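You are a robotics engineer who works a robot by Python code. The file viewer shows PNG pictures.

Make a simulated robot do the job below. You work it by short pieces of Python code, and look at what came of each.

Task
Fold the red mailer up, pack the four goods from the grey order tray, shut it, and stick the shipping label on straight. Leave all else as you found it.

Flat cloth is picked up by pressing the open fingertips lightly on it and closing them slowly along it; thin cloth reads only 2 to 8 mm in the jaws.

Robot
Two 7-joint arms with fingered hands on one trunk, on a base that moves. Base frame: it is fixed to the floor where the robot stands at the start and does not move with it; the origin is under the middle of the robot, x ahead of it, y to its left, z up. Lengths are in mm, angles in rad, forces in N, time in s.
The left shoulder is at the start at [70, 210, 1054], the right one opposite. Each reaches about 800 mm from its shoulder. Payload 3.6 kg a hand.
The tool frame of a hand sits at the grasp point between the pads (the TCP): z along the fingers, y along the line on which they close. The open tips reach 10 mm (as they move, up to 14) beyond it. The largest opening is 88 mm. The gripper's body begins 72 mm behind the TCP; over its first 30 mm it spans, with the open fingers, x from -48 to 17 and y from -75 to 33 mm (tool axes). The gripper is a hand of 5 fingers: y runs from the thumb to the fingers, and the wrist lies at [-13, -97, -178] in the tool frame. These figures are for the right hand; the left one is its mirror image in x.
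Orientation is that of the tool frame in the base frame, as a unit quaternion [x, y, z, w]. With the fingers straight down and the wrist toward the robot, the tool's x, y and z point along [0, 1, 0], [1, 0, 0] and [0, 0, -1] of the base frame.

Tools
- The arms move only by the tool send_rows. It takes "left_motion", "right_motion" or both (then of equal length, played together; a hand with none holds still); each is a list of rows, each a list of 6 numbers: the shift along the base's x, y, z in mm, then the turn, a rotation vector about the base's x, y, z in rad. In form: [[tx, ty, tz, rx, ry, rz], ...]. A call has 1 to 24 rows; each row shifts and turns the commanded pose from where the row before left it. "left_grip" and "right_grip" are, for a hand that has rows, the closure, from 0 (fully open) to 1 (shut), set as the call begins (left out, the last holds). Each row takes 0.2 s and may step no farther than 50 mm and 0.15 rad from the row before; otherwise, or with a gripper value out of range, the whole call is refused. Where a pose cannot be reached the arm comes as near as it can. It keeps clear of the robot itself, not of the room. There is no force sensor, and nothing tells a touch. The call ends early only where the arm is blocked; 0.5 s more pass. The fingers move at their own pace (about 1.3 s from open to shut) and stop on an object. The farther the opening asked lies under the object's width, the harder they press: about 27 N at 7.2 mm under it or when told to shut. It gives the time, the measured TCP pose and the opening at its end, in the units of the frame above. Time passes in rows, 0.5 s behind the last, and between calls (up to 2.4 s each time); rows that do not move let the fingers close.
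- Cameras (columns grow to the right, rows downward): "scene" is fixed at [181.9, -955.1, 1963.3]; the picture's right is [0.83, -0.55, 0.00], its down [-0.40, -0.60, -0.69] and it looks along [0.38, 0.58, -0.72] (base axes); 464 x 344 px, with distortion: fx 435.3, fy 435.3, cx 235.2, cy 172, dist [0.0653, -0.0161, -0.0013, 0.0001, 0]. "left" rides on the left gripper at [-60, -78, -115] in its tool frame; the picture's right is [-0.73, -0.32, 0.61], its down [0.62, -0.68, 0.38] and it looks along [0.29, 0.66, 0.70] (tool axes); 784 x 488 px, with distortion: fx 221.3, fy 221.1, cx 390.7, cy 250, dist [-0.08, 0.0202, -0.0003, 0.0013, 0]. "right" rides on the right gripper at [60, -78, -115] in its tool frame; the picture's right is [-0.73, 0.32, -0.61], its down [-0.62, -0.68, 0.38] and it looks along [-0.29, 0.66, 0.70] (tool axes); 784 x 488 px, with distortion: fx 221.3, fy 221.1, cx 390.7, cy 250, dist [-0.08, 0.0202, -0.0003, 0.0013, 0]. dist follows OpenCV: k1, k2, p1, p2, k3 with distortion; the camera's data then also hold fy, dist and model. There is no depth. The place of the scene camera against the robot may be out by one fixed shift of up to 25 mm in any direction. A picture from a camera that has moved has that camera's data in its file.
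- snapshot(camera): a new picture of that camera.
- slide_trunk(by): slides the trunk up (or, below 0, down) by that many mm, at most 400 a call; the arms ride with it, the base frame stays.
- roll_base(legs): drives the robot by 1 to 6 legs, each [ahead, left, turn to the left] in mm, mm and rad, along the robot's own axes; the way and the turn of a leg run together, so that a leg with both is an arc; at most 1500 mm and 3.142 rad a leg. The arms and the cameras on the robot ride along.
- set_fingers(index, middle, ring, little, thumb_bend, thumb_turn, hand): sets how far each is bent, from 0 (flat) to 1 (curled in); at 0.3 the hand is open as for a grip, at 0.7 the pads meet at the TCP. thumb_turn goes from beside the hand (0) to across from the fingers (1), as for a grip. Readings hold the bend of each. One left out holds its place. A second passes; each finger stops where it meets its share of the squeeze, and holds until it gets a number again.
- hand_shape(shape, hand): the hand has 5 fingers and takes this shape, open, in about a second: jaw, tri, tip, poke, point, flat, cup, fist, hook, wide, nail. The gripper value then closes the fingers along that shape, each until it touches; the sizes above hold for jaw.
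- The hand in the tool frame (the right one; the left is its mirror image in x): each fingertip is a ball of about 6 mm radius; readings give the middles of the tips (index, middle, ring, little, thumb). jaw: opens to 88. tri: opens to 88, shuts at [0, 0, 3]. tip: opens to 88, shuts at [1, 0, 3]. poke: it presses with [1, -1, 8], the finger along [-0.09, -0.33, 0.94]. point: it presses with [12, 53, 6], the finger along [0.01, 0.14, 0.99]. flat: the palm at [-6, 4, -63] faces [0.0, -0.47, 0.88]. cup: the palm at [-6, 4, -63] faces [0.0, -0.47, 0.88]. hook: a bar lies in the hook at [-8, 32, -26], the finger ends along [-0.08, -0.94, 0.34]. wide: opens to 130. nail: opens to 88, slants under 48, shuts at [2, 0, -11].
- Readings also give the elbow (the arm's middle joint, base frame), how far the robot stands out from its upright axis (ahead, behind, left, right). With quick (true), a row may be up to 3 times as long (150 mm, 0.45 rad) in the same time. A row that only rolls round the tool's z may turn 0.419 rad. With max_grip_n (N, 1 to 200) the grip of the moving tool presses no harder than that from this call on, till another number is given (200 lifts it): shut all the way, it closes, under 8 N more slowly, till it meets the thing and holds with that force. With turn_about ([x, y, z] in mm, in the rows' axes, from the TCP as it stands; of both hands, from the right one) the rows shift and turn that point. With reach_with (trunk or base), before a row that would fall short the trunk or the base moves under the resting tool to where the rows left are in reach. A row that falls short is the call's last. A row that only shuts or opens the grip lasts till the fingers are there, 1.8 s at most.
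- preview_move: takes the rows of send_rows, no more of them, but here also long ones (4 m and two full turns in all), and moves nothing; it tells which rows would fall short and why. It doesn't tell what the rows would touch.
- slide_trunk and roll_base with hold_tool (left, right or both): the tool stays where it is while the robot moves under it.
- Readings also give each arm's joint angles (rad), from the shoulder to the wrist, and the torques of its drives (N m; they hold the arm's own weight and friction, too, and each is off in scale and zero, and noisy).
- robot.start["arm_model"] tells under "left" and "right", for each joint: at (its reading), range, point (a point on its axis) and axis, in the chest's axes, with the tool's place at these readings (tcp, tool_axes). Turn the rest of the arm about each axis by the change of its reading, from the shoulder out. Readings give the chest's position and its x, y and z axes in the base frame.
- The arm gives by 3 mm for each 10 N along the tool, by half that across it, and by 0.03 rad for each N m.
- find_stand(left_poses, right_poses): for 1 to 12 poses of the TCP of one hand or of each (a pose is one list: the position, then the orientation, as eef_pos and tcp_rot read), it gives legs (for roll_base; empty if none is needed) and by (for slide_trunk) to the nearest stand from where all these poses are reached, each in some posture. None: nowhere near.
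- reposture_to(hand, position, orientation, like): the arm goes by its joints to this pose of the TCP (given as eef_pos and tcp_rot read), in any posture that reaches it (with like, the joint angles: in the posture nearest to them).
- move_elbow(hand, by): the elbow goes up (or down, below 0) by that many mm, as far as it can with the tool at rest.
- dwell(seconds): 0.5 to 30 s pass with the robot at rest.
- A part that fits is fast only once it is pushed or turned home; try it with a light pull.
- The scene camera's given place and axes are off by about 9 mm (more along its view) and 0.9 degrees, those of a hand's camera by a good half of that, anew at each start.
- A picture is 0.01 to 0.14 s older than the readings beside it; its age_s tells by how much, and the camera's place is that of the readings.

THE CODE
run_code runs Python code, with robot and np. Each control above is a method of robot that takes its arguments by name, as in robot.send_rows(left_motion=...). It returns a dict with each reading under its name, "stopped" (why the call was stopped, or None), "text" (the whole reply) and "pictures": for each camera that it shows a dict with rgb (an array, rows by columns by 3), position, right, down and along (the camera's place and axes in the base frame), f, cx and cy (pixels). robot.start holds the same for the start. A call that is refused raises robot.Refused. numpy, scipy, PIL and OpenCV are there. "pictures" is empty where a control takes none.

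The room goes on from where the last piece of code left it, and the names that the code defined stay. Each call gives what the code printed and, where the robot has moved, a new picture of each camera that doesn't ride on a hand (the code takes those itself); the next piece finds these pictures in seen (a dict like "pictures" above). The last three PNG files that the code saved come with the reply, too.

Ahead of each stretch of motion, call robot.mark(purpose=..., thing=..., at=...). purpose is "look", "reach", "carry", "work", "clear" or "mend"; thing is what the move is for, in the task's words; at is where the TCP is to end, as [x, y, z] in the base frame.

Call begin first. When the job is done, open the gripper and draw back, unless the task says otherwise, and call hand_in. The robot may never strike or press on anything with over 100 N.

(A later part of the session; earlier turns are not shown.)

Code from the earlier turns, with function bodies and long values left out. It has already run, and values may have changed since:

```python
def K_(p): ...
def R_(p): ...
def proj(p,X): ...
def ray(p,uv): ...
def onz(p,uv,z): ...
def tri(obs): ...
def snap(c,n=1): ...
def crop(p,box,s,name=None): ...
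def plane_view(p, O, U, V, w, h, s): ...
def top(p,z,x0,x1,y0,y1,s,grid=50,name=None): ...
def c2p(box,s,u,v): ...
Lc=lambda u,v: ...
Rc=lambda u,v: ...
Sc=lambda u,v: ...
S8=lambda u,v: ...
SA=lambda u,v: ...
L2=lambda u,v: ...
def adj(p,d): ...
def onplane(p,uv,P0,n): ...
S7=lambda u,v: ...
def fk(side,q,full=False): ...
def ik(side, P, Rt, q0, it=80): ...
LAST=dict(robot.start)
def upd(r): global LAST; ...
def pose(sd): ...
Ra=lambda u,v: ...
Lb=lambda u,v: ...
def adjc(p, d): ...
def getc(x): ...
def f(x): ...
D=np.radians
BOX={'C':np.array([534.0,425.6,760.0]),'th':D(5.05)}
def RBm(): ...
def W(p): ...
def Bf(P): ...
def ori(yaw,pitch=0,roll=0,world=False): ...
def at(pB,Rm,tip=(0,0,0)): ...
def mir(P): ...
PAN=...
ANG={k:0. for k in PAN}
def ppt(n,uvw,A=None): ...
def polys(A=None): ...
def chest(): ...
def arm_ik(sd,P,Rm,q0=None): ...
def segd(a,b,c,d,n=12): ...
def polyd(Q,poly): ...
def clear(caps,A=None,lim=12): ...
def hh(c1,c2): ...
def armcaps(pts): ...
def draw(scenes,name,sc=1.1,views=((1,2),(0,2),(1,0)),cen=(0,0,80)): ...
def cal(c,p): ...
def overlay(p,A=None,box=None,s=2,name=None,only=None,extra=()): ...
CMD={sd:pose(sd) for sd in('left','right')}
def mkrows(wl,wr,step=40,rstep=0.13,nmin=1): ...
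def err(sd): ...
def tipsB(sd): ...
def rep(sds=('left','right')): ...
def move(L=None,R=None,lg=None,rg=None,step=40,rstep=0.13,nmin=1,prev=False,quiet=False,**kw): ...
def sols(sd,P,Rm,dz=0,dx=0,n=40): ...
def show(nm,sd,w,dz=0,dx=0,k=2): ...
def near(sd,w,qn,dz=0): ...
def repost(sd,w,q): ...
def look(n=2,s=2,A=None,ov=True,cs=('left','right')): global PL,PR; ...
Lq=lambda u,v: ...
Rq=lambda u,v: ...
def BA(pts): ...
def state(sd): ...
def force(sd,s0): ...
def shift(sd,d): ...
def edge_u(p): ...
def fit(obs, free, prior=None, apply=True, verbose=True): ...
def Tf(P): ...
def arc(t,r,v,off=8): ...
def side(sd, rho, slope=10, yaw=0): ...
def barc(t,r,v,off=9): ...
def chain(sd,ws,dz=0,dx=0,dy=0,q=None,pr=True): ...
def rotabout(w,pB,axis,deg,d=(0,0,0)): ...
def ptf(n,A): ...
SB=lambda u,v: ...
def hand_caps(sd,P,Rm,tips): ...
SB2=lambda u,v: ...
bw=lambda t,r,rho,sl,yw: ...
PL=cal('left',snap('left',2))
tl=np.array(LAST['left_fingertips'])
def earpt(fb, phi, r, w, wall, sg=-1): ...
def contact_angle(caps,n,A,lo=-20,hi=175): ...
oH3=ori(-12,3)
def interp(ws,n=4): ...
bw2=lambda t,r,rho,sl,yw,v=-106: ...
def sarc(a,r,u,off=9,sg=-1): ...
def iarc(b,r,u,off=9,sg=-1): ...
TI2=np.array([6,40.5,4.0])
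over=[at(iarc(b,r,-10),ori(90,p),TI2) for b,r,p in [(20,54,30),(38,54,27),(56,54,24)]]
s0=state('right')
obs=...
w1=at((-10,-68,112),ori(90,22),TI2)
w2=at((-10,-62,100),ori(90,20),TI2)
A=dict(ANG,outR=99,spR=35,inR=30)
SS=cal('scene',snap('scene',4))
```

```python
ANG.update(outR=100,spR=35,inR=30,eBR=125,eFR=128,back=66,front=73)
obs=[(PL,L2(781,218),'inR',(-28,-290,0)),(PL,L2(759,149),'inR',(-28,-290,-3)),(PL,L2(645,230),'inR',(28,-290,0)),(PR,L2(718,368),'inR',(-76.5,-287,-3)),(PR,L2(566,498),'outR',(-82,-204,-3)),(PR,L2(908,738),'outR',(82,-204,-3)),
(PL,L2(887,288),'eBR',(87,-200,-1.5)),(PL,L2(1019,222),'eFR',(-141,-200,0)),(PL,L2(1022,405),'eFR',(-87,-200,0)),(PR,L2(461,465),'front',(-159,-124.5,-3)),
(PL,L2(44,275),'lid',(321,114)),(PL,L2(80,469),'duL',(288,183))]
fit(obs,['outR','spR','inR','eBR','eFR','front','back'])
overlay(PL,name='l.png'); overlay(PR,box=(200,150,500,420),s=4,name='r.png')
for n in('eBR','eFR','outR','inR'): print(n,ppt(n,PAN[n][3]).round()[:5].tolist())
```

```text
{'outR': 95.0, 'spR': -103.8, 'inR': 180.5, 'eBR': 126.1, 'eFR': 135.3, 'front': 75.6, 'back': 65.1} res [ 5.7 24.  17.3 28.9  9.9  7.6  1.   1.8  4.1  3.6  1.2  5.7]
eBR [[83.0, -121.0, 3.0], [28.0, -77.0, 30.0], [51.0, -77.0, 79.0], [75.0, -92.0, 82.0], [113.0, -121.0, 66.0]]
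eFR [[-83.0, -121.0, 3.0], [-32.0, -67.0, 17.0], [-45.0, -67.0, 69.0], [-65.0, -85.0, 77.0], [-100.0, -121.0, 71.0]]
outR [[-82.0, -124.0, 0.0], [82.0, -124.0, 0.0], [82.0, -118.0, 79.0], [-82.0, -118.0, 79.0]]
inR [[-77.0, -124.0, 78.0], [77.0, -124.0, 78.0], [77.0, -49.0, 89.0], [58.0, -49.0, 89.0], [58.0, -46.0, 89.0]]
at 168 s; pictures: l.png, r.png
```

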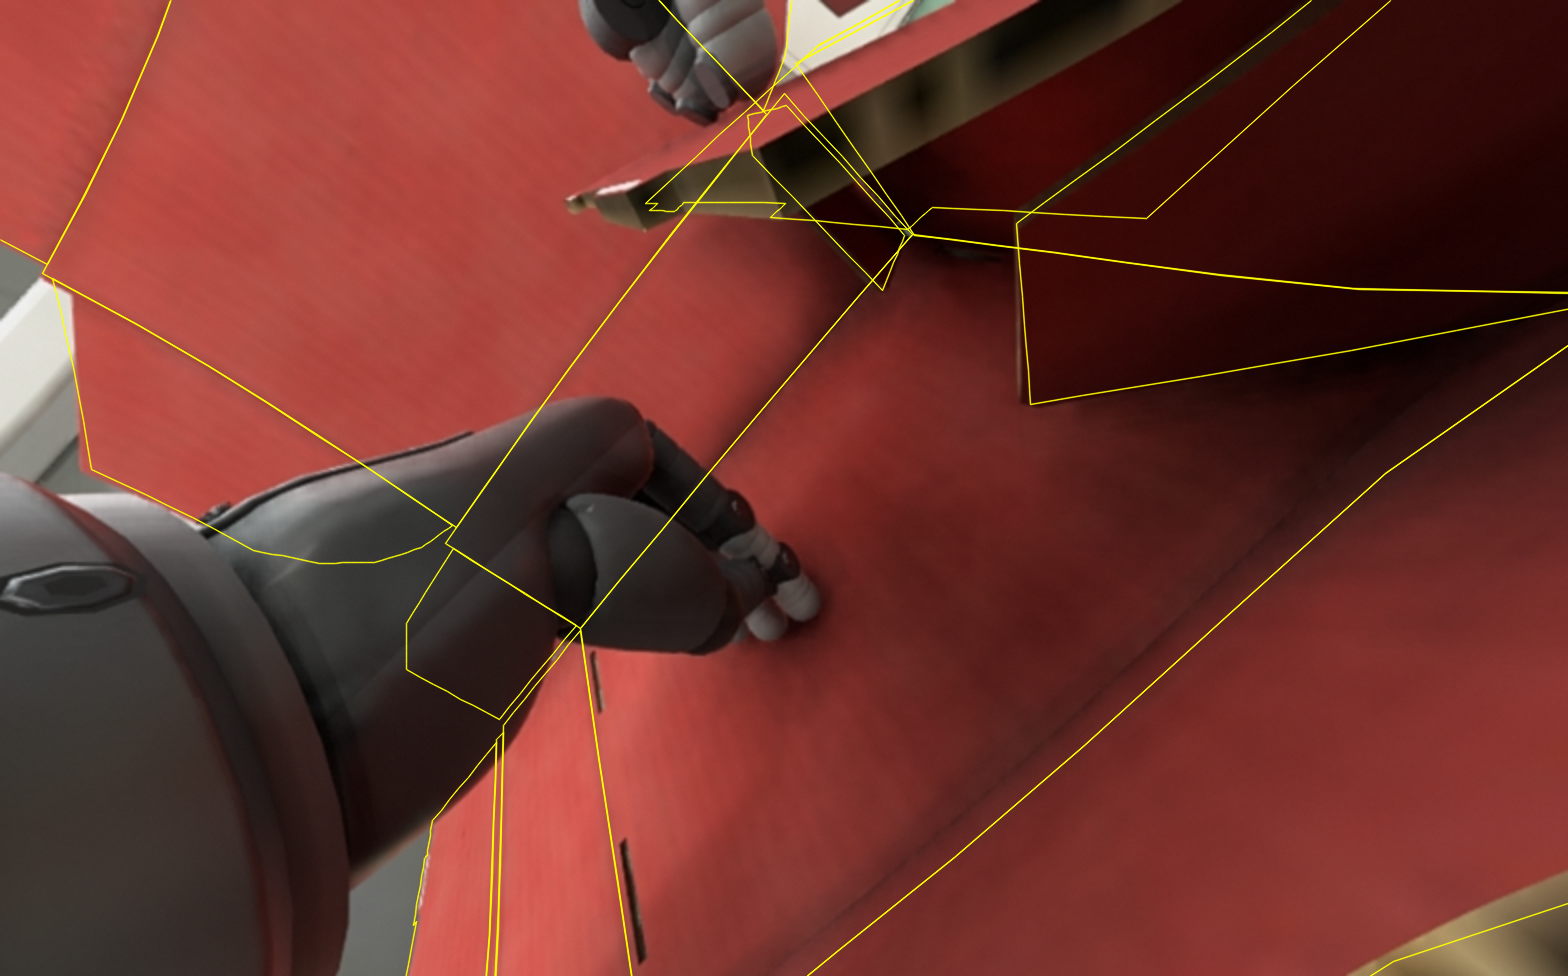

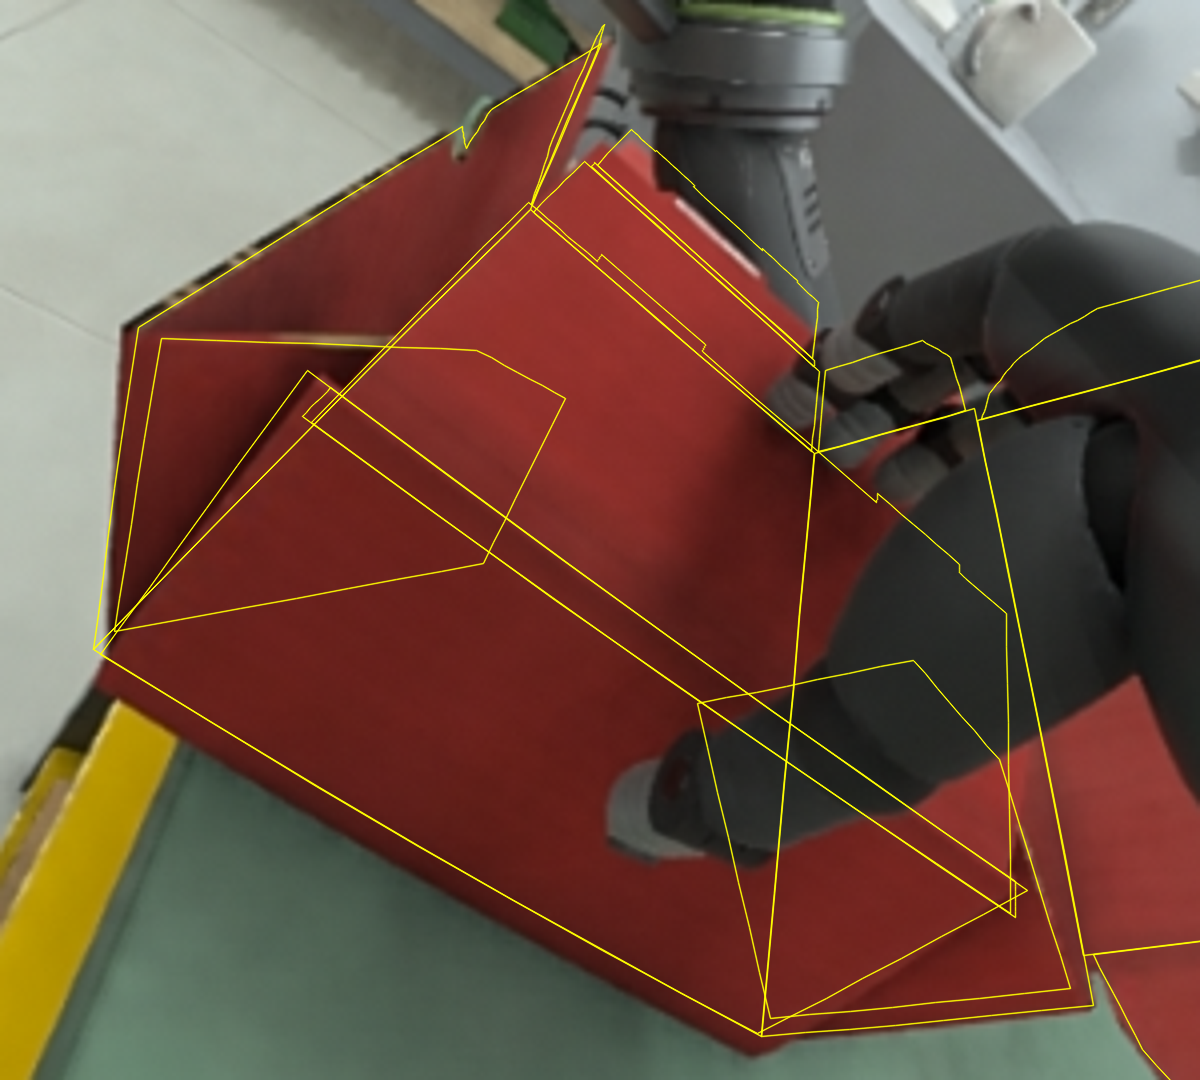

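```python
ANG.update(outR=100,spR=35,inR=30)
obs=[(PL,L2(781,218),'inR',(-58,-290,0)),(PL,L2(759,149),'inR',(-58,-290,-3)),(PL,L2(645,230),'inR',(-28,-290,0)),(PL,L2(572,210),'inR',(58,-290,0)),(PR,L2(718,368),'inR',(-76.5,-287,-3)),(PR,L2(566,498),'outR',(-82,-204,-3))]
fit(obs,['outR','inR'])
print(ppt('inR',PAN['inR'][3]).round()[:5].tolist())
TS=np.array([-3,0,3.])
def lidpt(t,r,v,off): return barc(t,r,v,off)
o1=ori(-75,35)
pl=[at((0,55,35),ori(-20,5),TS),at((30,120,130),ori(-45,20),TS),at((110,222,175),o1,TS),at(lidpt(65,185,218,30),o1,TS),at(lidpt(65,185,165,28),o1,TS),at(lidpt(78,185,165,14),o1,TS),at(lidpt(92,185,165,14),o1,TS)]
chain('left',pl)
cr=hand_caps('right',*pose('right'),np.array(LAST['right_fingertips']))
for i,w in enumerate(interp([CMD['left']]+pl[:5],3)):
    c=hand_caps('left',*w,tl); print(i,clear(c,ANG,10),hh(c,cr)[0],'lowest near cabinet',min([round(p[2]-r-898) for nm,a,b,r in c for p in(a,b) if Tf(p)[0][1]+r>150]+[999]))
print('mug',Tf(onz(SS,(70,50),898))[0], 'bottle',Tf(onz(SS,(58,27),898))[0])
for t,w in((78,pl[5]),(90,pl[6])): print(clear(hand_caps('left',*w,tl),dict(ANG,back=t),10))
```

```text
{'outR': 93.3, 'inR': 41.5} res [ 1.3 14.8 20.2 16.1 16.1 11.4]
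[[-76.0, -116.0, 85.0], [76.0, -116.0, 85.0], [76.0, -41.0, 98.0], [58.0, -41.0, 98.0], [58.0, -38.0, 99.0]]
[ 0.09  0.55 -0.62  2.06  0.36 -1.05  0.22] err 0.0 0.0 mg 0.37 elb [-203.   95.] 938.0 wr [ 15. -98.] 970.0
[ 0.33  0.94 -0.61  1.97  1.4  -0.71 -0.53] err 0.0 0.0 mg 0.54 elb [-165.  187.] 1030.0 wr [77. 22.] 1030.0
[ 1.13  0.75 -1.3   0.82  2.65 -1.41 -1.78] err 0.1 0.0 mg 0.0 elb [-26. 136.] 1108.0 wr [256. 148.] 1031.0
[ 1.25  0.5  -1.59  0.44  2.86 -1.41 -1.9 ] err 26.8 0.081 mg 0.0 elb [19. 68.] 1116.0 wr [293. 113.] 1023.0
[ 1.24  0.41 -1.58  0.41  2.86 -1.41 -1.88] err 10.1 0.03 mg 0.0 elb [27. 42.] 1111.0 wr [303.  71.] 1016.0
[ 1.26  0.69 -1.59  0.91  2.85 -1.24 -1.81] err 0.1 0.0 mg 0.01 elb [ -8. 121.] 1127.0 wr [268.  87.] 1034.0
[ 1.25  0.88 -1.6   1.22  2.84 -1.12 -1.79] err 0.0 0.0 mg 0.02 elb [-44. 166.] 1137.0 wr [224.  97.] 1041.0
0 {('t0', 'base'): 6, ('t1', 'base'): 7, ('t2', 'base'): 7, ('t0', 'table'): 9} 71 lowest near cabinet 999
1 {} 81 lowest near cabinet 999
2 {} 93 lowest near cabinet 999
3 {} 116 lowest near cabinet 999
4 {} 139 lowest near cabinet 999
5 {} 166 lowest near cabinet 999
6 {} 206 lowest near cabinet 999
7 {} 248 lowest near cabinet 91
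8 {} 293 lowest near cabinet 87
9 {} 298 lowest near cabinet 81
10 {} 306 lowest near cabinet 74
11 {} 314 lowest near cabinet 67
12 {} 299 lowest near cabinet 71
13 {('f0', 'duL'): 8, ('t0', 'duL'): 9} 284 lowest near cabinet 999
14 {('f0', 'duL'): 4, ('t0', 'duL'): 6} 270 lowest near cabinet 999
mug [323.1 316.5] bottle [397.1 549.8]
{('f0', 'duL'): -1, ('t0', 'duL'): 0, ('th', 'duL'): 4, ('t4', 'duL'): 1}
{('f0', 'duL'): 0, ('t0', 'duL'): -3, ('t1', 'duL'): 10, ('th', 'duL'): 3, ('t4', 'duL'): -1}
at 168 s; pictures: none, as the robot has not moved
```

```python
JO=np.array([[-5,49,2],[9,50,3],[23,50,0],[36,48,-16],[0,-50,1.]])  # left jaw open tips
TO=JO[1]
for yaw,pit in((-10,25),(-10,35),(-25,30)):
    o1=ori(yaw,pit); print(yaw,pit)
    pl=[at((0,55,35),ori(-15,5),TS),at((20,120,150),ori(yaw,20),TS),at((140,155,245),o1,TO),at((192,155,225),o1,TO),at(lidpt(65,197,155,22),o1,TO),at(lidpt(78,197,155,9),o1,TO),at(lidpt(91,197,155,9),ori(yaw,pit-5),TO)]
    chain('left',pl)
    print([clear(hand_caps('left',*w,JO),ANG,8) for w in interp(pl[1:5],3)])
    for t,w in((78,pl[5]),(90,pl[6])): print(clear(hand_caps('left',*w,JO),dict(ANG,back=t),10))
```

```text
-10 25
[ 0.05  0.51 -0.6   2.08  0.27 -1.08  0.29] err 0.1 0.0 mg 0.33 elb [-211.   84.] 931.0 wr [   9. -106.] 970.0
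[ 0.02  0.69 -0.35  2.31  0.38 -1.01  0.37] err 0.0 0.0 mg 0.2 elb [-218.  136.] 963.0 wr [  0. -39.] 1050.0
[ 0.33  0.68 -0.34  2.16  0.57 -1.05  0.31] err 0.0 0.0 mg 0.36 elb [-145.  134.] 983.0 wr [ 68. -21.] 1110.0
[ 0.44  0.59 -0.43  1.94  0.55 -0.97  0.23] err 0.0 0.0 mg 0.45 elb [-113.  108.] 980.0 wr [119. -33.] 1090.0
[ 0.34  0.57 -0.44  1.87  0.5  -0.82  0.2 ] err 0.0 0.0 mg 0.59 elb [-136.  104.] 965.0 wr [114. -32.] 1034.0
[ 0.2   0.68 -0.36  2.1   0.49 -0.89  0.29] err 0.0 0.0 mg 0.41 elb [-174.  132.] 970.0 wr [ 62. -20.] 1056.0
[ 0.13  0.76 -0.31  2.26  0.54 -1.03  0.35] err 0.0 0.0 mg 0.25 elb [-192.  154.] 983.0 wr [ 28. -13.] 1080.0
[{}, {}, {}, {}, {}, {}, {('t0', 'duL'): 3}, {('t0', 'duL'): -5, ('t1', 'duL'): 2}, {('f0', 'duL'): 4, ('t0', 'duL'): -6, ('f1', 'duL'): 1, ('t1', 'duL'): -6, ('f2', 'duL'): 7, ('t2', 'duL'): 0, ('t3', 'duL'): 3}]
{('t0', 'duL'): -5, ('t1', 'duL'): -6, ('t2', 'duL'): -5, ('t3', 'duL'): 1}
{('f0', 'duL'): 8, ('t0', 'duL'): -5, ('f1', 'duL'): 9, ('t1', 'duL'): -6, ('t2', 'duL'): -3, ('t3', 'duL'): 3}
-10 35
[ 0.05  0.51 -0.6   2.08  0.27 -1.08  0.29] err 0.1 0.0 mg 0.33 elb [-211.   84.] 931.0 wr [   9. -106.] 970.0
[ 0.02  0.69 -0.35  2.31  0.38 -1.01  0.37] err 0.0 0.0 mg 0.2 elb [-218.  136.] 963.0 wr [  0. -39.] 1050.0
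[ 0.19  0.67 -0.31  2.15  0.46 -0.78  0.3 ] err 0.0 0.0 mg 0.36 elb [-176.  131.] 968.0 wr [ 55. -16.] 1072.0
[ 0.33  0.58 -0.4   1.93  0.47 -0.71  0.24] err 0.0 0.0 mg 0.58 elb [-139.  107.] 966.0 wr [106. -27.] 1052.0
[ 0.24  0.56 -0.42  1.84  0.43 -0.55  0.2 ] err 0.0 0.0 mg 0.67 elb [-160.  101.] 953.0 wr [100. -26.] 996.0
[ 0.08  0.64 -0.32  2.07  0.4  -0.62  0.27] err 0.0 0.0 mg 0.44 elb [-202.  125.] 957.0 wr [ 48. -14.] 1018.0
[-0.02  0.73 -0.25  2.25  0.43 -0.76  0.33] err 0.0 0.0 mg 0.26 elb [-227.  147.] 971.0 wr [11. -6.] 1043.0
[{}, {}, {}, {}, {}, {}, {('t0', 'duL'): 3}, {('t0', 'duL'): -5, ('t1', 'duL'): 0, ('t2', 'duL'): 6}, {('f0', 'duL'): 7, ('t0', 'duL'): -4, ('f1', 'duL'): 3, ('t1', 'duL'): -5, ('f2', 'duL'): 6, ('t2', 'duL'): -4, ('t3', 'duL'): -1}]
{('t0', 'duL'): -5, ('t1', 'duL'): -5, ('t2', 'duL'): -5, ('t3', 'duL'): -1}
{('t0', 'duL'): -5, ('t1', 'duL'): -6, ('t2', 'duL'): -5, ('t3', 'duL'): 2}
-25 30
[ 0.05  0.51 -0.6   2.08  0.27 -1.08  0.29] err 0.1 0.0 mg 0.33 elb [-211.   84.] 931.0 wr [   9. -106.] 970.0
[ 0.1   0.86 -0.4   2.22  0.77 -0.82  0.1 ] err 0.1 0.0 mg 0.29 elb [-202.  172.] 999.0 wr [24. -7.] 1050.0
[ 0.35  0.87 -0.39  2.01  1.05 -0.7  -0.07] err 0.0 0.0 mg 0.5 elb [-154.  175.] 1020.0 wr [91. 30.] 1091.0
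[ 0.49  0.74 -0.5   1.79  1.08 -0.69 -0.2 ] err 0.0 0.0 mg 0.72 elb [-115.  145.] 1010.0 wr [142.  18.] 1071.0
[ 0.41  0.72 -0.53  1.71  1.12 -0.56 -0.32] err 0.1 0.0 mg 0.8 elb [-130.  140.] 996.0 wr [136.  20.] 1016.0
[ 0.25  0.86 -0.44  1.95  1.05 -0.57 -0.16] err 0.1 0.0 mg 0.56 elb [-171.  172.] 1009.0 wr [84. 32.] 1037.0
[ 0.14  0.97 -0.36  2.12  0.99 -0.66 -0.01] err 0.0 0.0 mg 0.39 elb [-196.  196.] 1030.0 wr [48. 37.] 1062.0
[{}, {}, {}, {}, {}, {}, {('t0', 'duL'): 1}, {('t0', 'duL'): -5, ('t1', 'duL'): 2}, {('f0', 'duL'): 7, ('t0', 'duL'): -6, ('f1', 'duL'): 2, ('t1', 'duL'): -6, ('f2', 'duL'): 7, ('t2', 'duL'): 2}]
{('t0', 'duL'): -5, ('t1', 'duL'): -5, ('t2', 'duL'): -3, ('t3', 'duL'): 4}
{('t0', 'duL'): -4, ('t1', 'duL'): -5, ('t2', 'duL'): -2, ('t3', 'duL'): 5}
at 168 s; pictures: none, as the robot has not moved
```

```python
print(ANG)
print(lidpt(78,197,155,9), ppt('duL',(83.5+197,155),dict(ANG,back=78)))
w=at(lidpt(78,197,155,9),ori(-10,25),TO); print(Bf(w[0]+JO@w[1].T).round(1))
print([ (nm,Bf(b).round(1)) for nm,a,b,r in hand_caps('left',*w,JO) if nm in('t0','t1')])
```

```text
{'base': 0.0, 'front': 75.63145826814376, 'back': 65.13252009484648, 'lid': -0.44265348093223333, 'tuck': 0.0, 'eFL': -12, 'eBL': 2, 'outL': 0.0, 'spL': 0.0, 'inL': 0.0, 'duL': 0.0, 'eFR': 135.3287838322975, 'eBR': 126.1254645435763, 'outR': 93.31057438387404, 'spR': 35, 'inR': 41.501719984653185, 'duR': 0.0, 'pitch': 0, 'roll': 0, 'lift': 0.017153737927967507}
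[np.float64(133.26193149770285), 155, np.float64(190.82387212719988)] [[125.368 155.    192.515]]
[[129.5 141.4 191.3]
 [133.3 155.  190.8]
 [134.4 169.  193.5]
 [128.3 183.3 207.2]
 [ 41.6 162.  150.4]]
[('t0', array([129.5, 141.4, 191.3])), ('t1', array([133.3, 155. , 190.8]))]
at 168 s; pictures: none, as the robot has not moved
```

```python
def jawtips(sd,g):
    o=np.array([[5,49,2],[-9,50,3],[-23,50,0],[-36,48,-16],[0,-50,1.]]); s=np.array([[5,6,3],[-9,6,3],[-23,6,0],[-36,8,-10],[0,-7,3.]])
    t=o+(s-o)*g; t[:,2]+=4*g*(1-g)*2
    return t*np.array([1 if sd=='right' else -1,1,1])
J3=jawtips('left',0.3); T3=J3[1]
o1=ori(-18,17)
pl=[at((0,55,35),ori(-15,5),TS),at((20,120,150),ori(-18,15),TS),at((140,152,250),o1,T3),at((205,152,228),o1,T3),at(lidpt(65,202,152,36),o1,T3),at(lidpt(80,200,152,14),o1,T3),at(lidpt(95,198,152,12),o1,T3)]
chain('left',pl)
print([clear(hand_caps('left',*w,J3),ANG,8) for w in interp(pl[1:5],3)])
def lid_contact(w,J):
    c=hand_caps('left',*w,J)
    for t in range(110,55,-1):
        cc={k:v for k,v in clear(c,dict(ANG,back=t),3).items() if k[1] in('duL','lid','tuck') and k[0][0] in 'tf' and k[0][1] in '0123'}
        if cc: return t,cc
print(lid_contact(pl[5],J3),lid_contact(pl[6],J3))
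print([Bf(w[0]).round() for w in pl])
```

```text
[ 0.05  0.51 -0.6   2.08  0.27 -1.08  0.29] err 0.1 0.0 mg 0.33 elb [-211.   84.] 931.0 wr [   9. -106.] 970.0
[ 0.12  0.75 -0.38  2.26  0.61 -1.04  0.23] err 0.0 0.0 mg 0.26 elb [-194.  150.] 979.0 wr [ 23. -28.] 1063.0
[ 0.53  0.7  -0.4   2.04  0.84 -1.19  0.15] err 0.0 0.0 mg 0.22 elb [-104.  137.] 1010.0 wr [106. -13.] 1149.0
[ 0.66  0.57 -0.49  1.75  0.81 -1.1   0.04] err 0.1 0.0 mg 0.31 elb [-67. 101.] 1011.0 wr [169. -28.] 1127.0
[ 0.55  0.56 -0.51  1.7   0.77 -0.96 -0.02] err 0.0 0.0 mg 0.45 elb [-88.  98.] 990.0 wr [166. -27.] 1066.0
[ 0.39  0.71 -0.42  2.02  0.78 -1.05  0.12] err 0.0 0.0 mg 0.37 elb [-133.  139.] 993.0 wr [ 98. -11.] 1093.0
[ 0.22  0.83 -0.32  2.22  0.78 -1.03  0.2 ] err 0.1 0.0 mg 0.3 elb [-176.  168.] 1002.0 wr [46.  1.] 1097.0
[{}, {}, {}, {}, {}, {}, {}, {}, {('f0', 'duL'): 4}]
(81, {('t0', 'duL'): 0}) (95, {('t0', 'duL'): 0})
[array([ 1., 58., 38.]), array([ 20., 123., 153.]), array([102., 155., 244.]), array([167., 155., 222.]), array([164., 155., 162.]), array([ 94., 155., 188.]), array([ 41., 155., 192.])]
at 168 s; pictures: none, as the robot has not moved
```

```python
robot.mark(purpose='reach',thing='red mailer lid',at=pl[4][0].round().tolist())
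move(L=[at((-7,18,14),oH3,(0,0,9))],step=12,quiet=True)
move(L=pl[:5],lg=0.3,step=40,rstep=0.13)
look(); print(tipsB('left'),tipsB('right'))
SS=cal('scene',snap('scene',4)); overlay(SS,box=(50,50,190,220),s=6,name='s.png')
```

```text
left B [167.9 154.4 163.9] err [ 3.9 -0.4  2.3] [-0.1 -0.3 -0.1] open 16.0 q [0.56, 0.553, -0.51, 1.7, 0.766, -0.967, -0.01]
[[165.5 149.5 167.6]
 [171.7 161.8 171.7]
 [209.  165.2 175.3]
 [211.4 177.5 185.9]
 [175.3 152.7 173.8]] [[ -10.2  -62.   103. ]
 [   4.6  -63.9  103.2]
 [  20.1  -62.2  107. ]
 [  33.2  -66.5  119.1]
 [  -4.1 -140.2   74.6]]
at 179 s; pictures: scene, l.png, r.png, s.png
```

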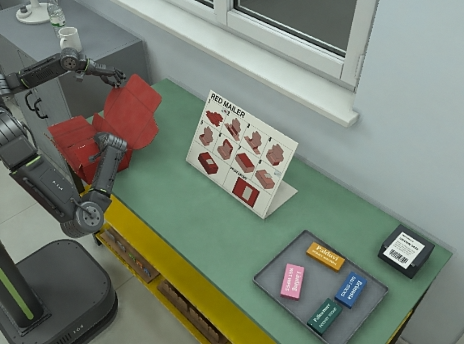

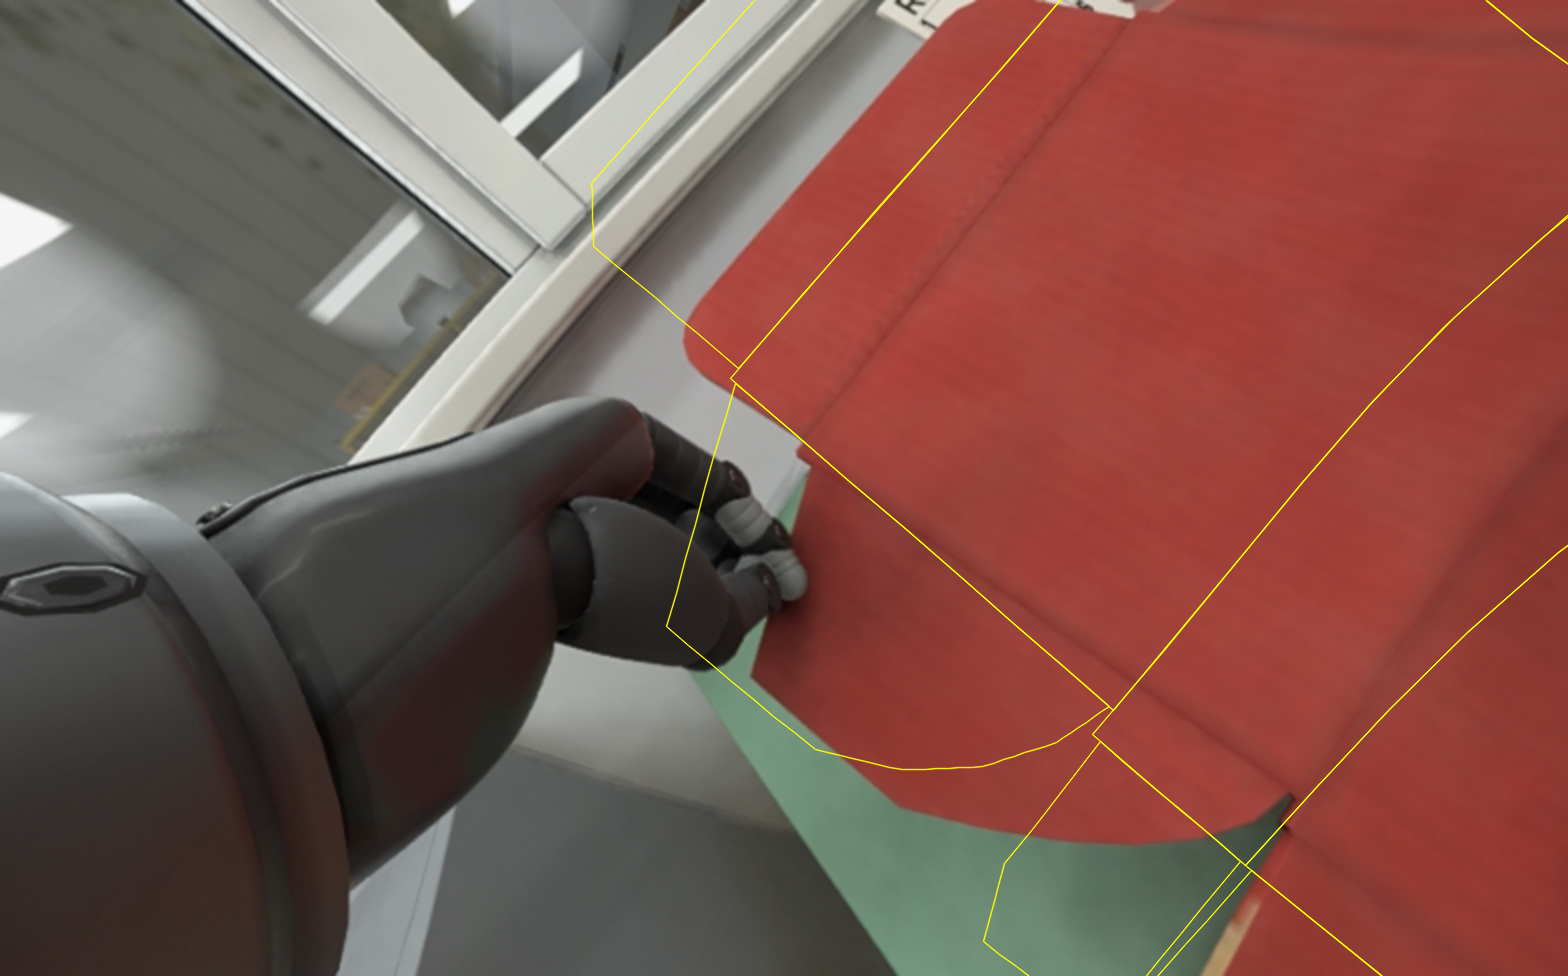

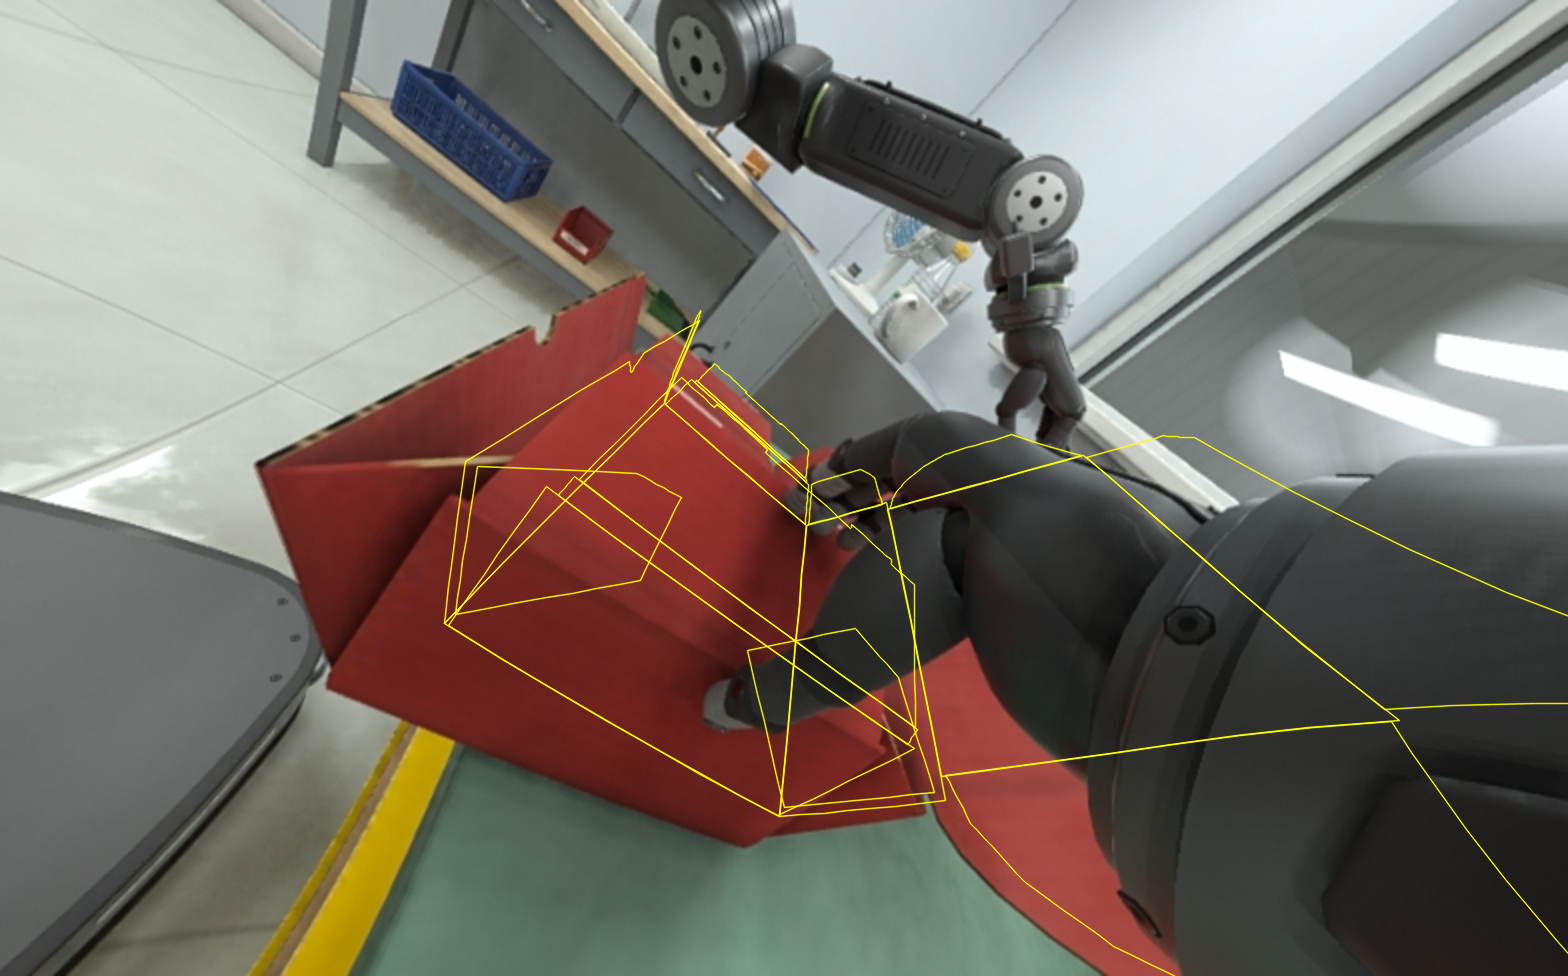

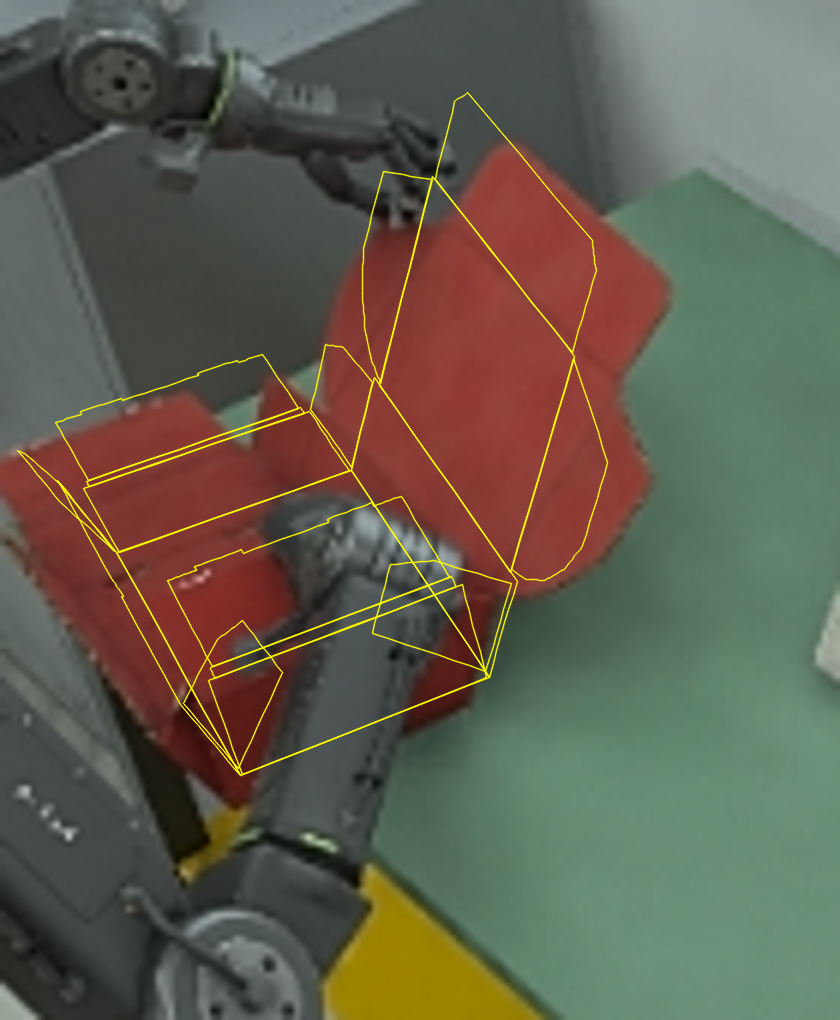

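```python
print(LAST['text'][:1500])
print(LAST['left_bend'],np.array(LAST['left_fingertips']))
B0=(BOX['C'].copy(),BOX['th'])
BOX['C'][:2]=W((-38,-5,0))[:2]; BOX['th']+=D(8); ANG.update(back=52,lid=-8,outR=98,spR=35,inR=35)
obs=[(PL,L2(797,452),'lid',(321,114)),(PL,L2(752,677),'duL',(288,183)),(PL,L2(1290,797),'lid',(161,114)),(PL,L2(1135,17),'tuck',(321,-110)),
(PR,L2(257,466),'front',(-159,-124.5,-3)),(PR,L2(543,343),'front',(-150,0)),(PR,L2(327,687),'outR',(-82,-124.5,-3)),(PR,L2(745,847),'outR',(82,-124.5,-3)),(PR,L2(452,495),'outR',(-82,-204,-3)),(PR,L2(925,813),'back',(160,-124.5,-3)),
(SS,c2p((50,50,190,220),6,190,392),'inL',(76.5,287)),(SS,c2p((50,50,190,220),6,655,478),'duR',(288,-183))]
fit(obs,['x','y','th','back','lid','outR','front'])
overlay(PL,name='l.png'); overlay(PR,name='r.png'); overlay(SS,box=(40,50,190,220),s=6,name='s.png')
for n,q in [('base',(-83.5,-124.5)),('base',(-83.5,124.5)),('base',(83.5,-124.5)),('base',(83.5,124.5))]: print(n,q,Tf(W(ppt(n,q)))[0].round())
print(tipsB('right'),tipsB('left'))
```

```text
clock: 173.1
left_eef_pos: [589.8, 592.2, 926.9]
left_tcp_rot: [0.806, 0.572, 0.087, 0.123]
left_opening: 16.0
left_shape: jaw
left_bend: [0.74, 0.74, 0.42, 0.42, 0.84, 1.0]
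left_fingertips: [[-5.4, 0.4, -3.7], [8.3, 3.6, -7.0], [23.1, 37.5, -0.2], [35.5, 39.2, -10.8], [0.7, 10.2, -7.2]]
left_joint angles: [0.56, 0.553, -0.51, 1.7, 0.766, -0.967, -0.01]
left_joint torques: [4.67, 1.02, -0.32, 3.17, 1.12, -0.98, 0.09]
left_elbow: [183.5, 722.7, 990.5]
right_eef_pos: [413.4, 339.5, 855.0]
right_tcp_rot: [0.009, 0.984, 0.178, 0.002]
right_opening: 70.7
right_shape: jaw
right_bend: [0.38, 0.4, 0.38, 0.38, 0.37, 0.98]
right_fingertips: [[6.8, 41.3, 3.7], [-8.0, 39.5, 2.8], [-23.5, 42.4, -0.1], [-36.6, 42.6, -13.0], [0.9, -41.9, 2.9]]
right_joint angles: [0.122, 0.67, -0.525, 2.053, 1.307, -0.969, -0.798]
right_joint torques: [5.25, 3.55, 2.77, 3.2, -0.01, 0.44, -0.18]
right_elbow: [230.2, -31.7, 959.0]
left joints allow a turn about the tool's z of: [1.92, -1.047]
trunk travel left (down, up): [-740.0, 200.0]
robot x, y, heading: [29.4, 326.1, 0.204]
stands out: [662.0, 267.0, 436.0, 466.0]
chest position: [28.6, 321.9, 1204.8]
chest axes: [[0.9785, 0.2063, -0.0017], [-0.2063, 0.9785, 0.0], [0.0017, 0.0003, 1.0]]
[0.74, 0.74, 0.42, 0.42, 0.84, 1.0] [[ -5.4   0.4  -3.7]
 [  8.3   3.6  -7. ]
 [ 23.1  37.5  -0.2]
 [ 35.5  39.2 -10.8]
 [  0.7  10.2  -7.2]]
{'x': 391.0, 'y': 420.0, 'th': 4.6, 'back': 65.6, 'lid': -21.2, 'outR': 103.8, 'front': 71.7} res [3.4 4.9 5.6 2.1 0.9 1.4 4.2 3.9 5.7 1.7 0.8 0.5]
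base (-83.5, -124.5) [ -43. -354.]
base (-83.5, 124.5) [ -11. -107.]
base (83.5, -124.5) [ 122. -376.]
base (83.5, 124.5) [ 155. -129.]
[[  13.   -41.5  103. ]
 [  27.5  -45.   103.2]
 [  43.1  -44.8  107. ]
 [  55.7  -50.4  119.1]
 [  11.1 -120.    74.6]] [[209.1 151.  167.6]
 [216.6 162.7 171.7]
 [254.  162.3 175.3]
 [257.6 174.3 185.9]
 [219.2 153.2 173.8]]
at 179 s; pictures: l.png, r.png, s.png
```

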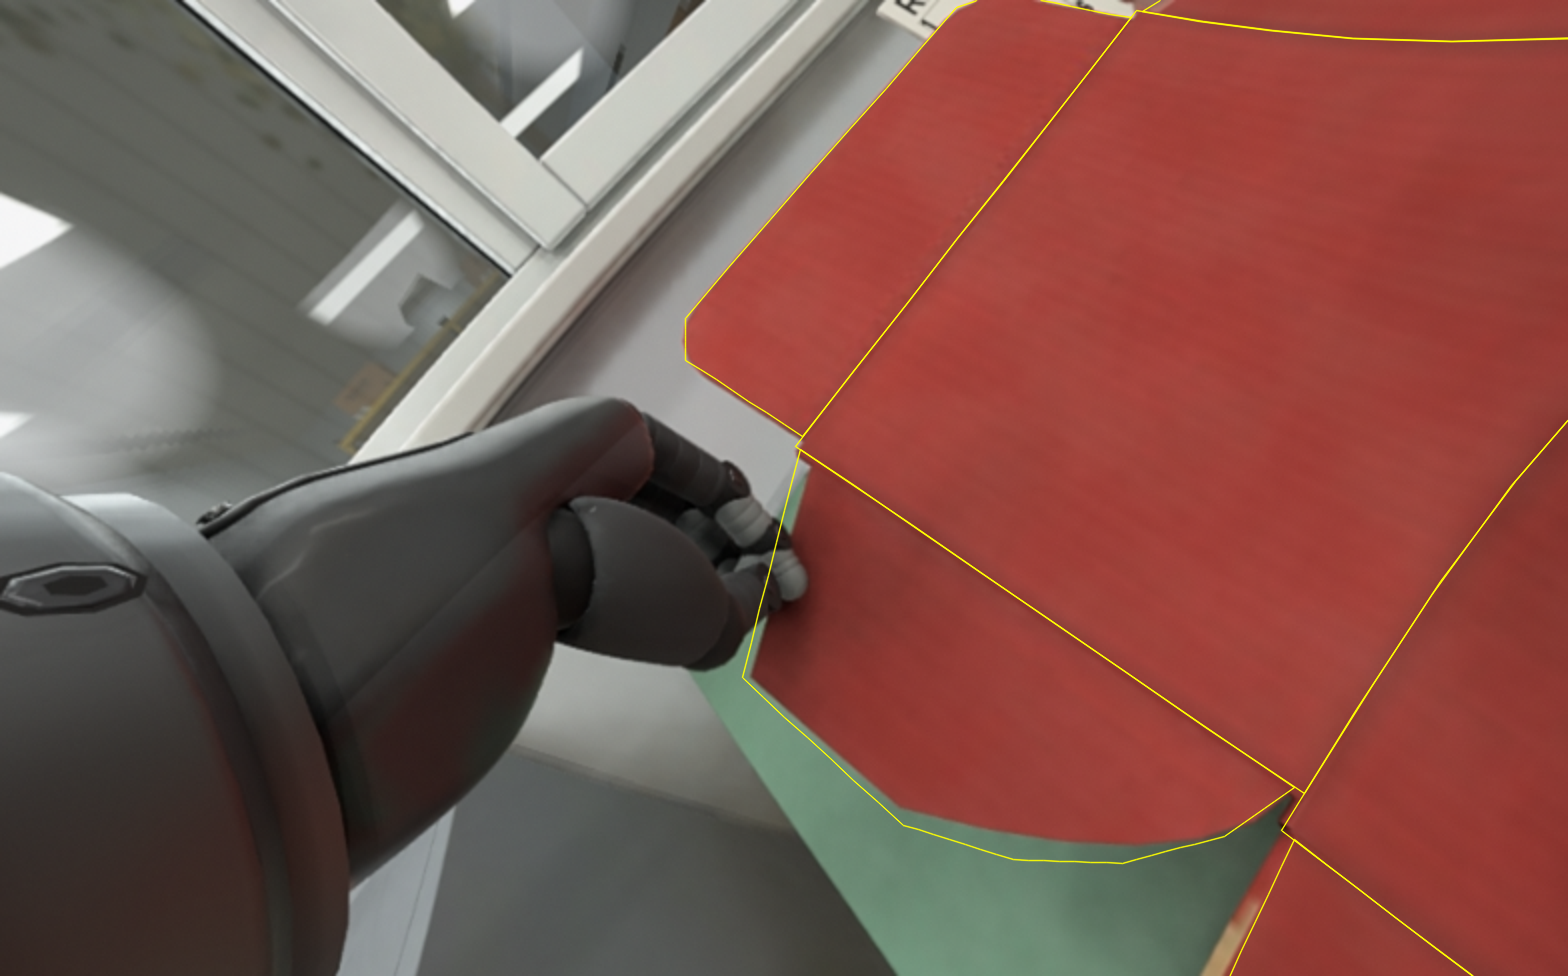

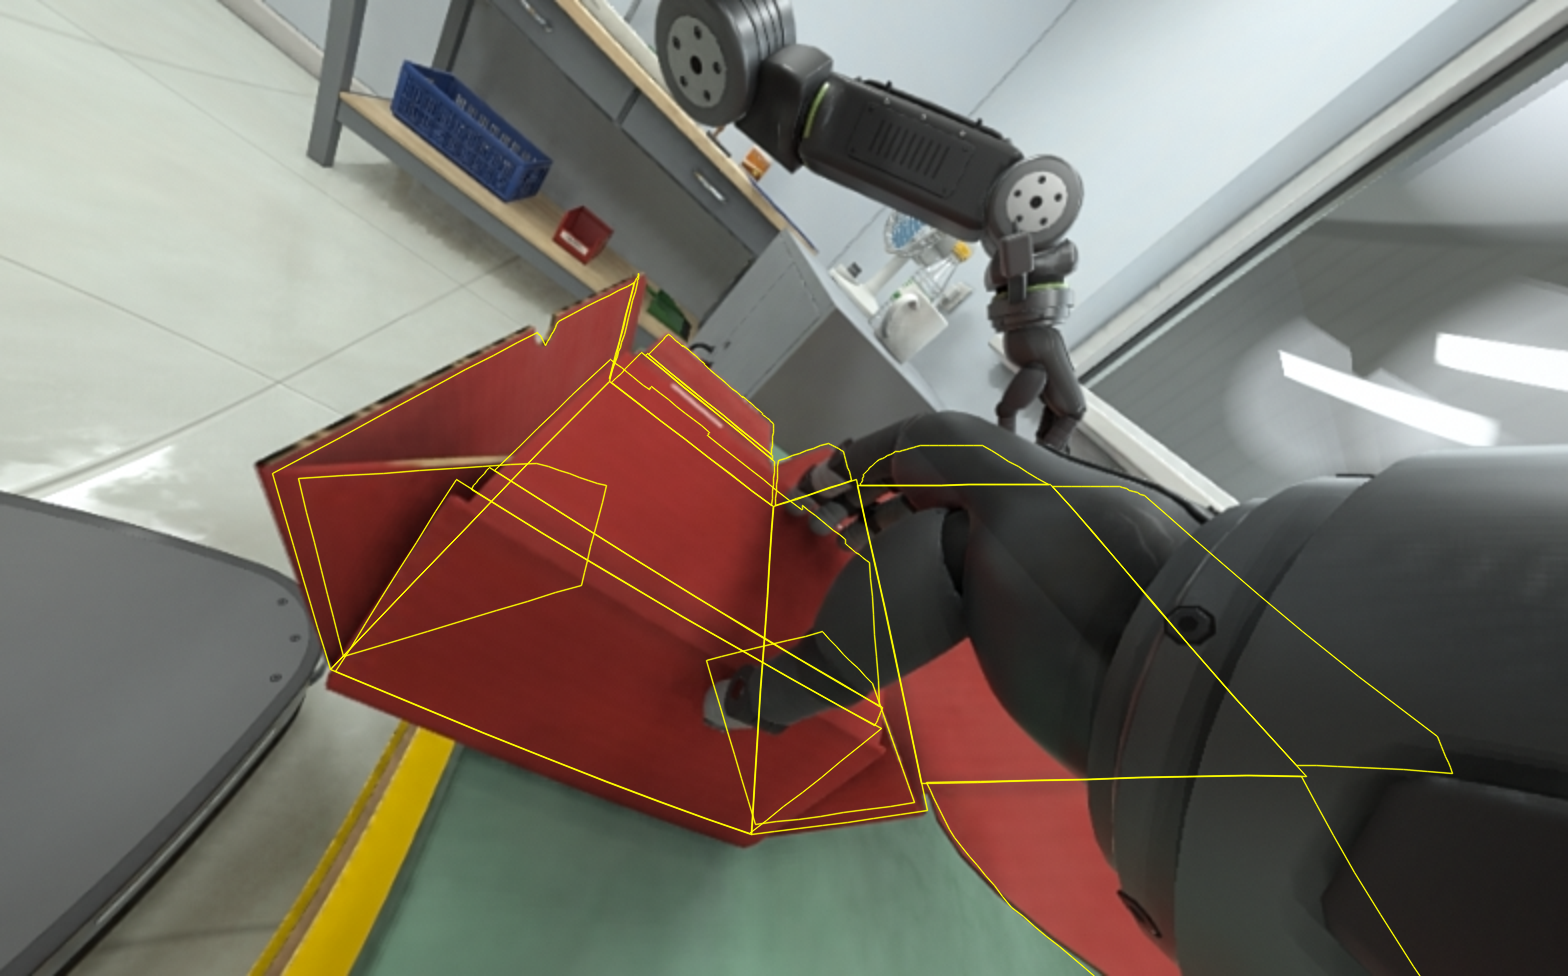

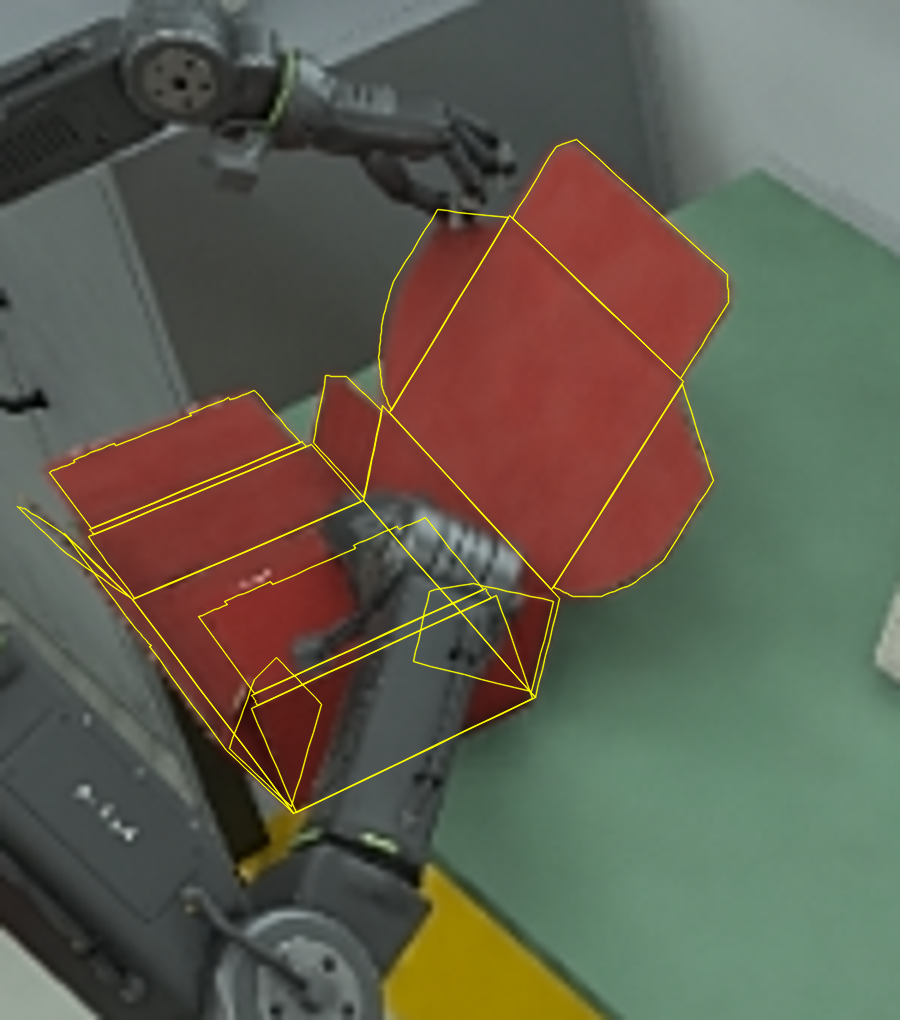

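```python
l1=shift('left',(-14,0,25)); l2=shift('left',(-20,0,75))
robot.mark(purpose='mend',thing='left hand thumb',at=l2[0].round().tolist())
move(L=[l1,l2],step=15)
upd(robot.set_fingers(hand='left',thumb_bend=1.0))
print(LAST['left_bend'],np.array(LAST['left_fingertips']))
```

```text
left B [188.2 154.9 235.8] err [ 0.1 -1.6 -0.8] [-0.   0.2 -0.2] open 62.6 q [0.63, 0.614, -0.464, 1.88, 0.813, -1.161, 0.099]
[0.41, 0.42, 0.42, 0.42, 0.97, 0.92] [[ -5.3  36.9   3.5]
 [  9.5  36.4   2.9]
 [ 23.1  37.5  -0.2]
 [ 35.5  39.2 -10.8]
 [ -9.6  27.8 -25. ]]
at 183 s; pictures: scene
```

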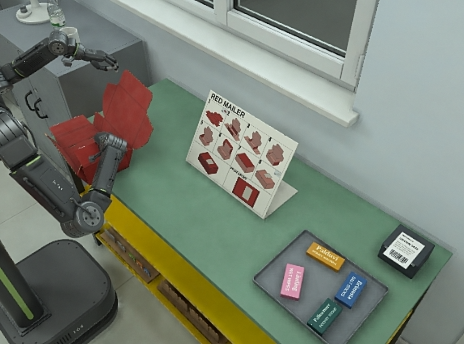

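```python
ANG.update(lid=-8,back=65)
look(); SS=cal('scene',snap('scene',4)); overlay(SS,box=(40,50,190,220),s=6,name='s.png')
```

```text
at 183 s; pictures: l.png, r.png, s.png
```

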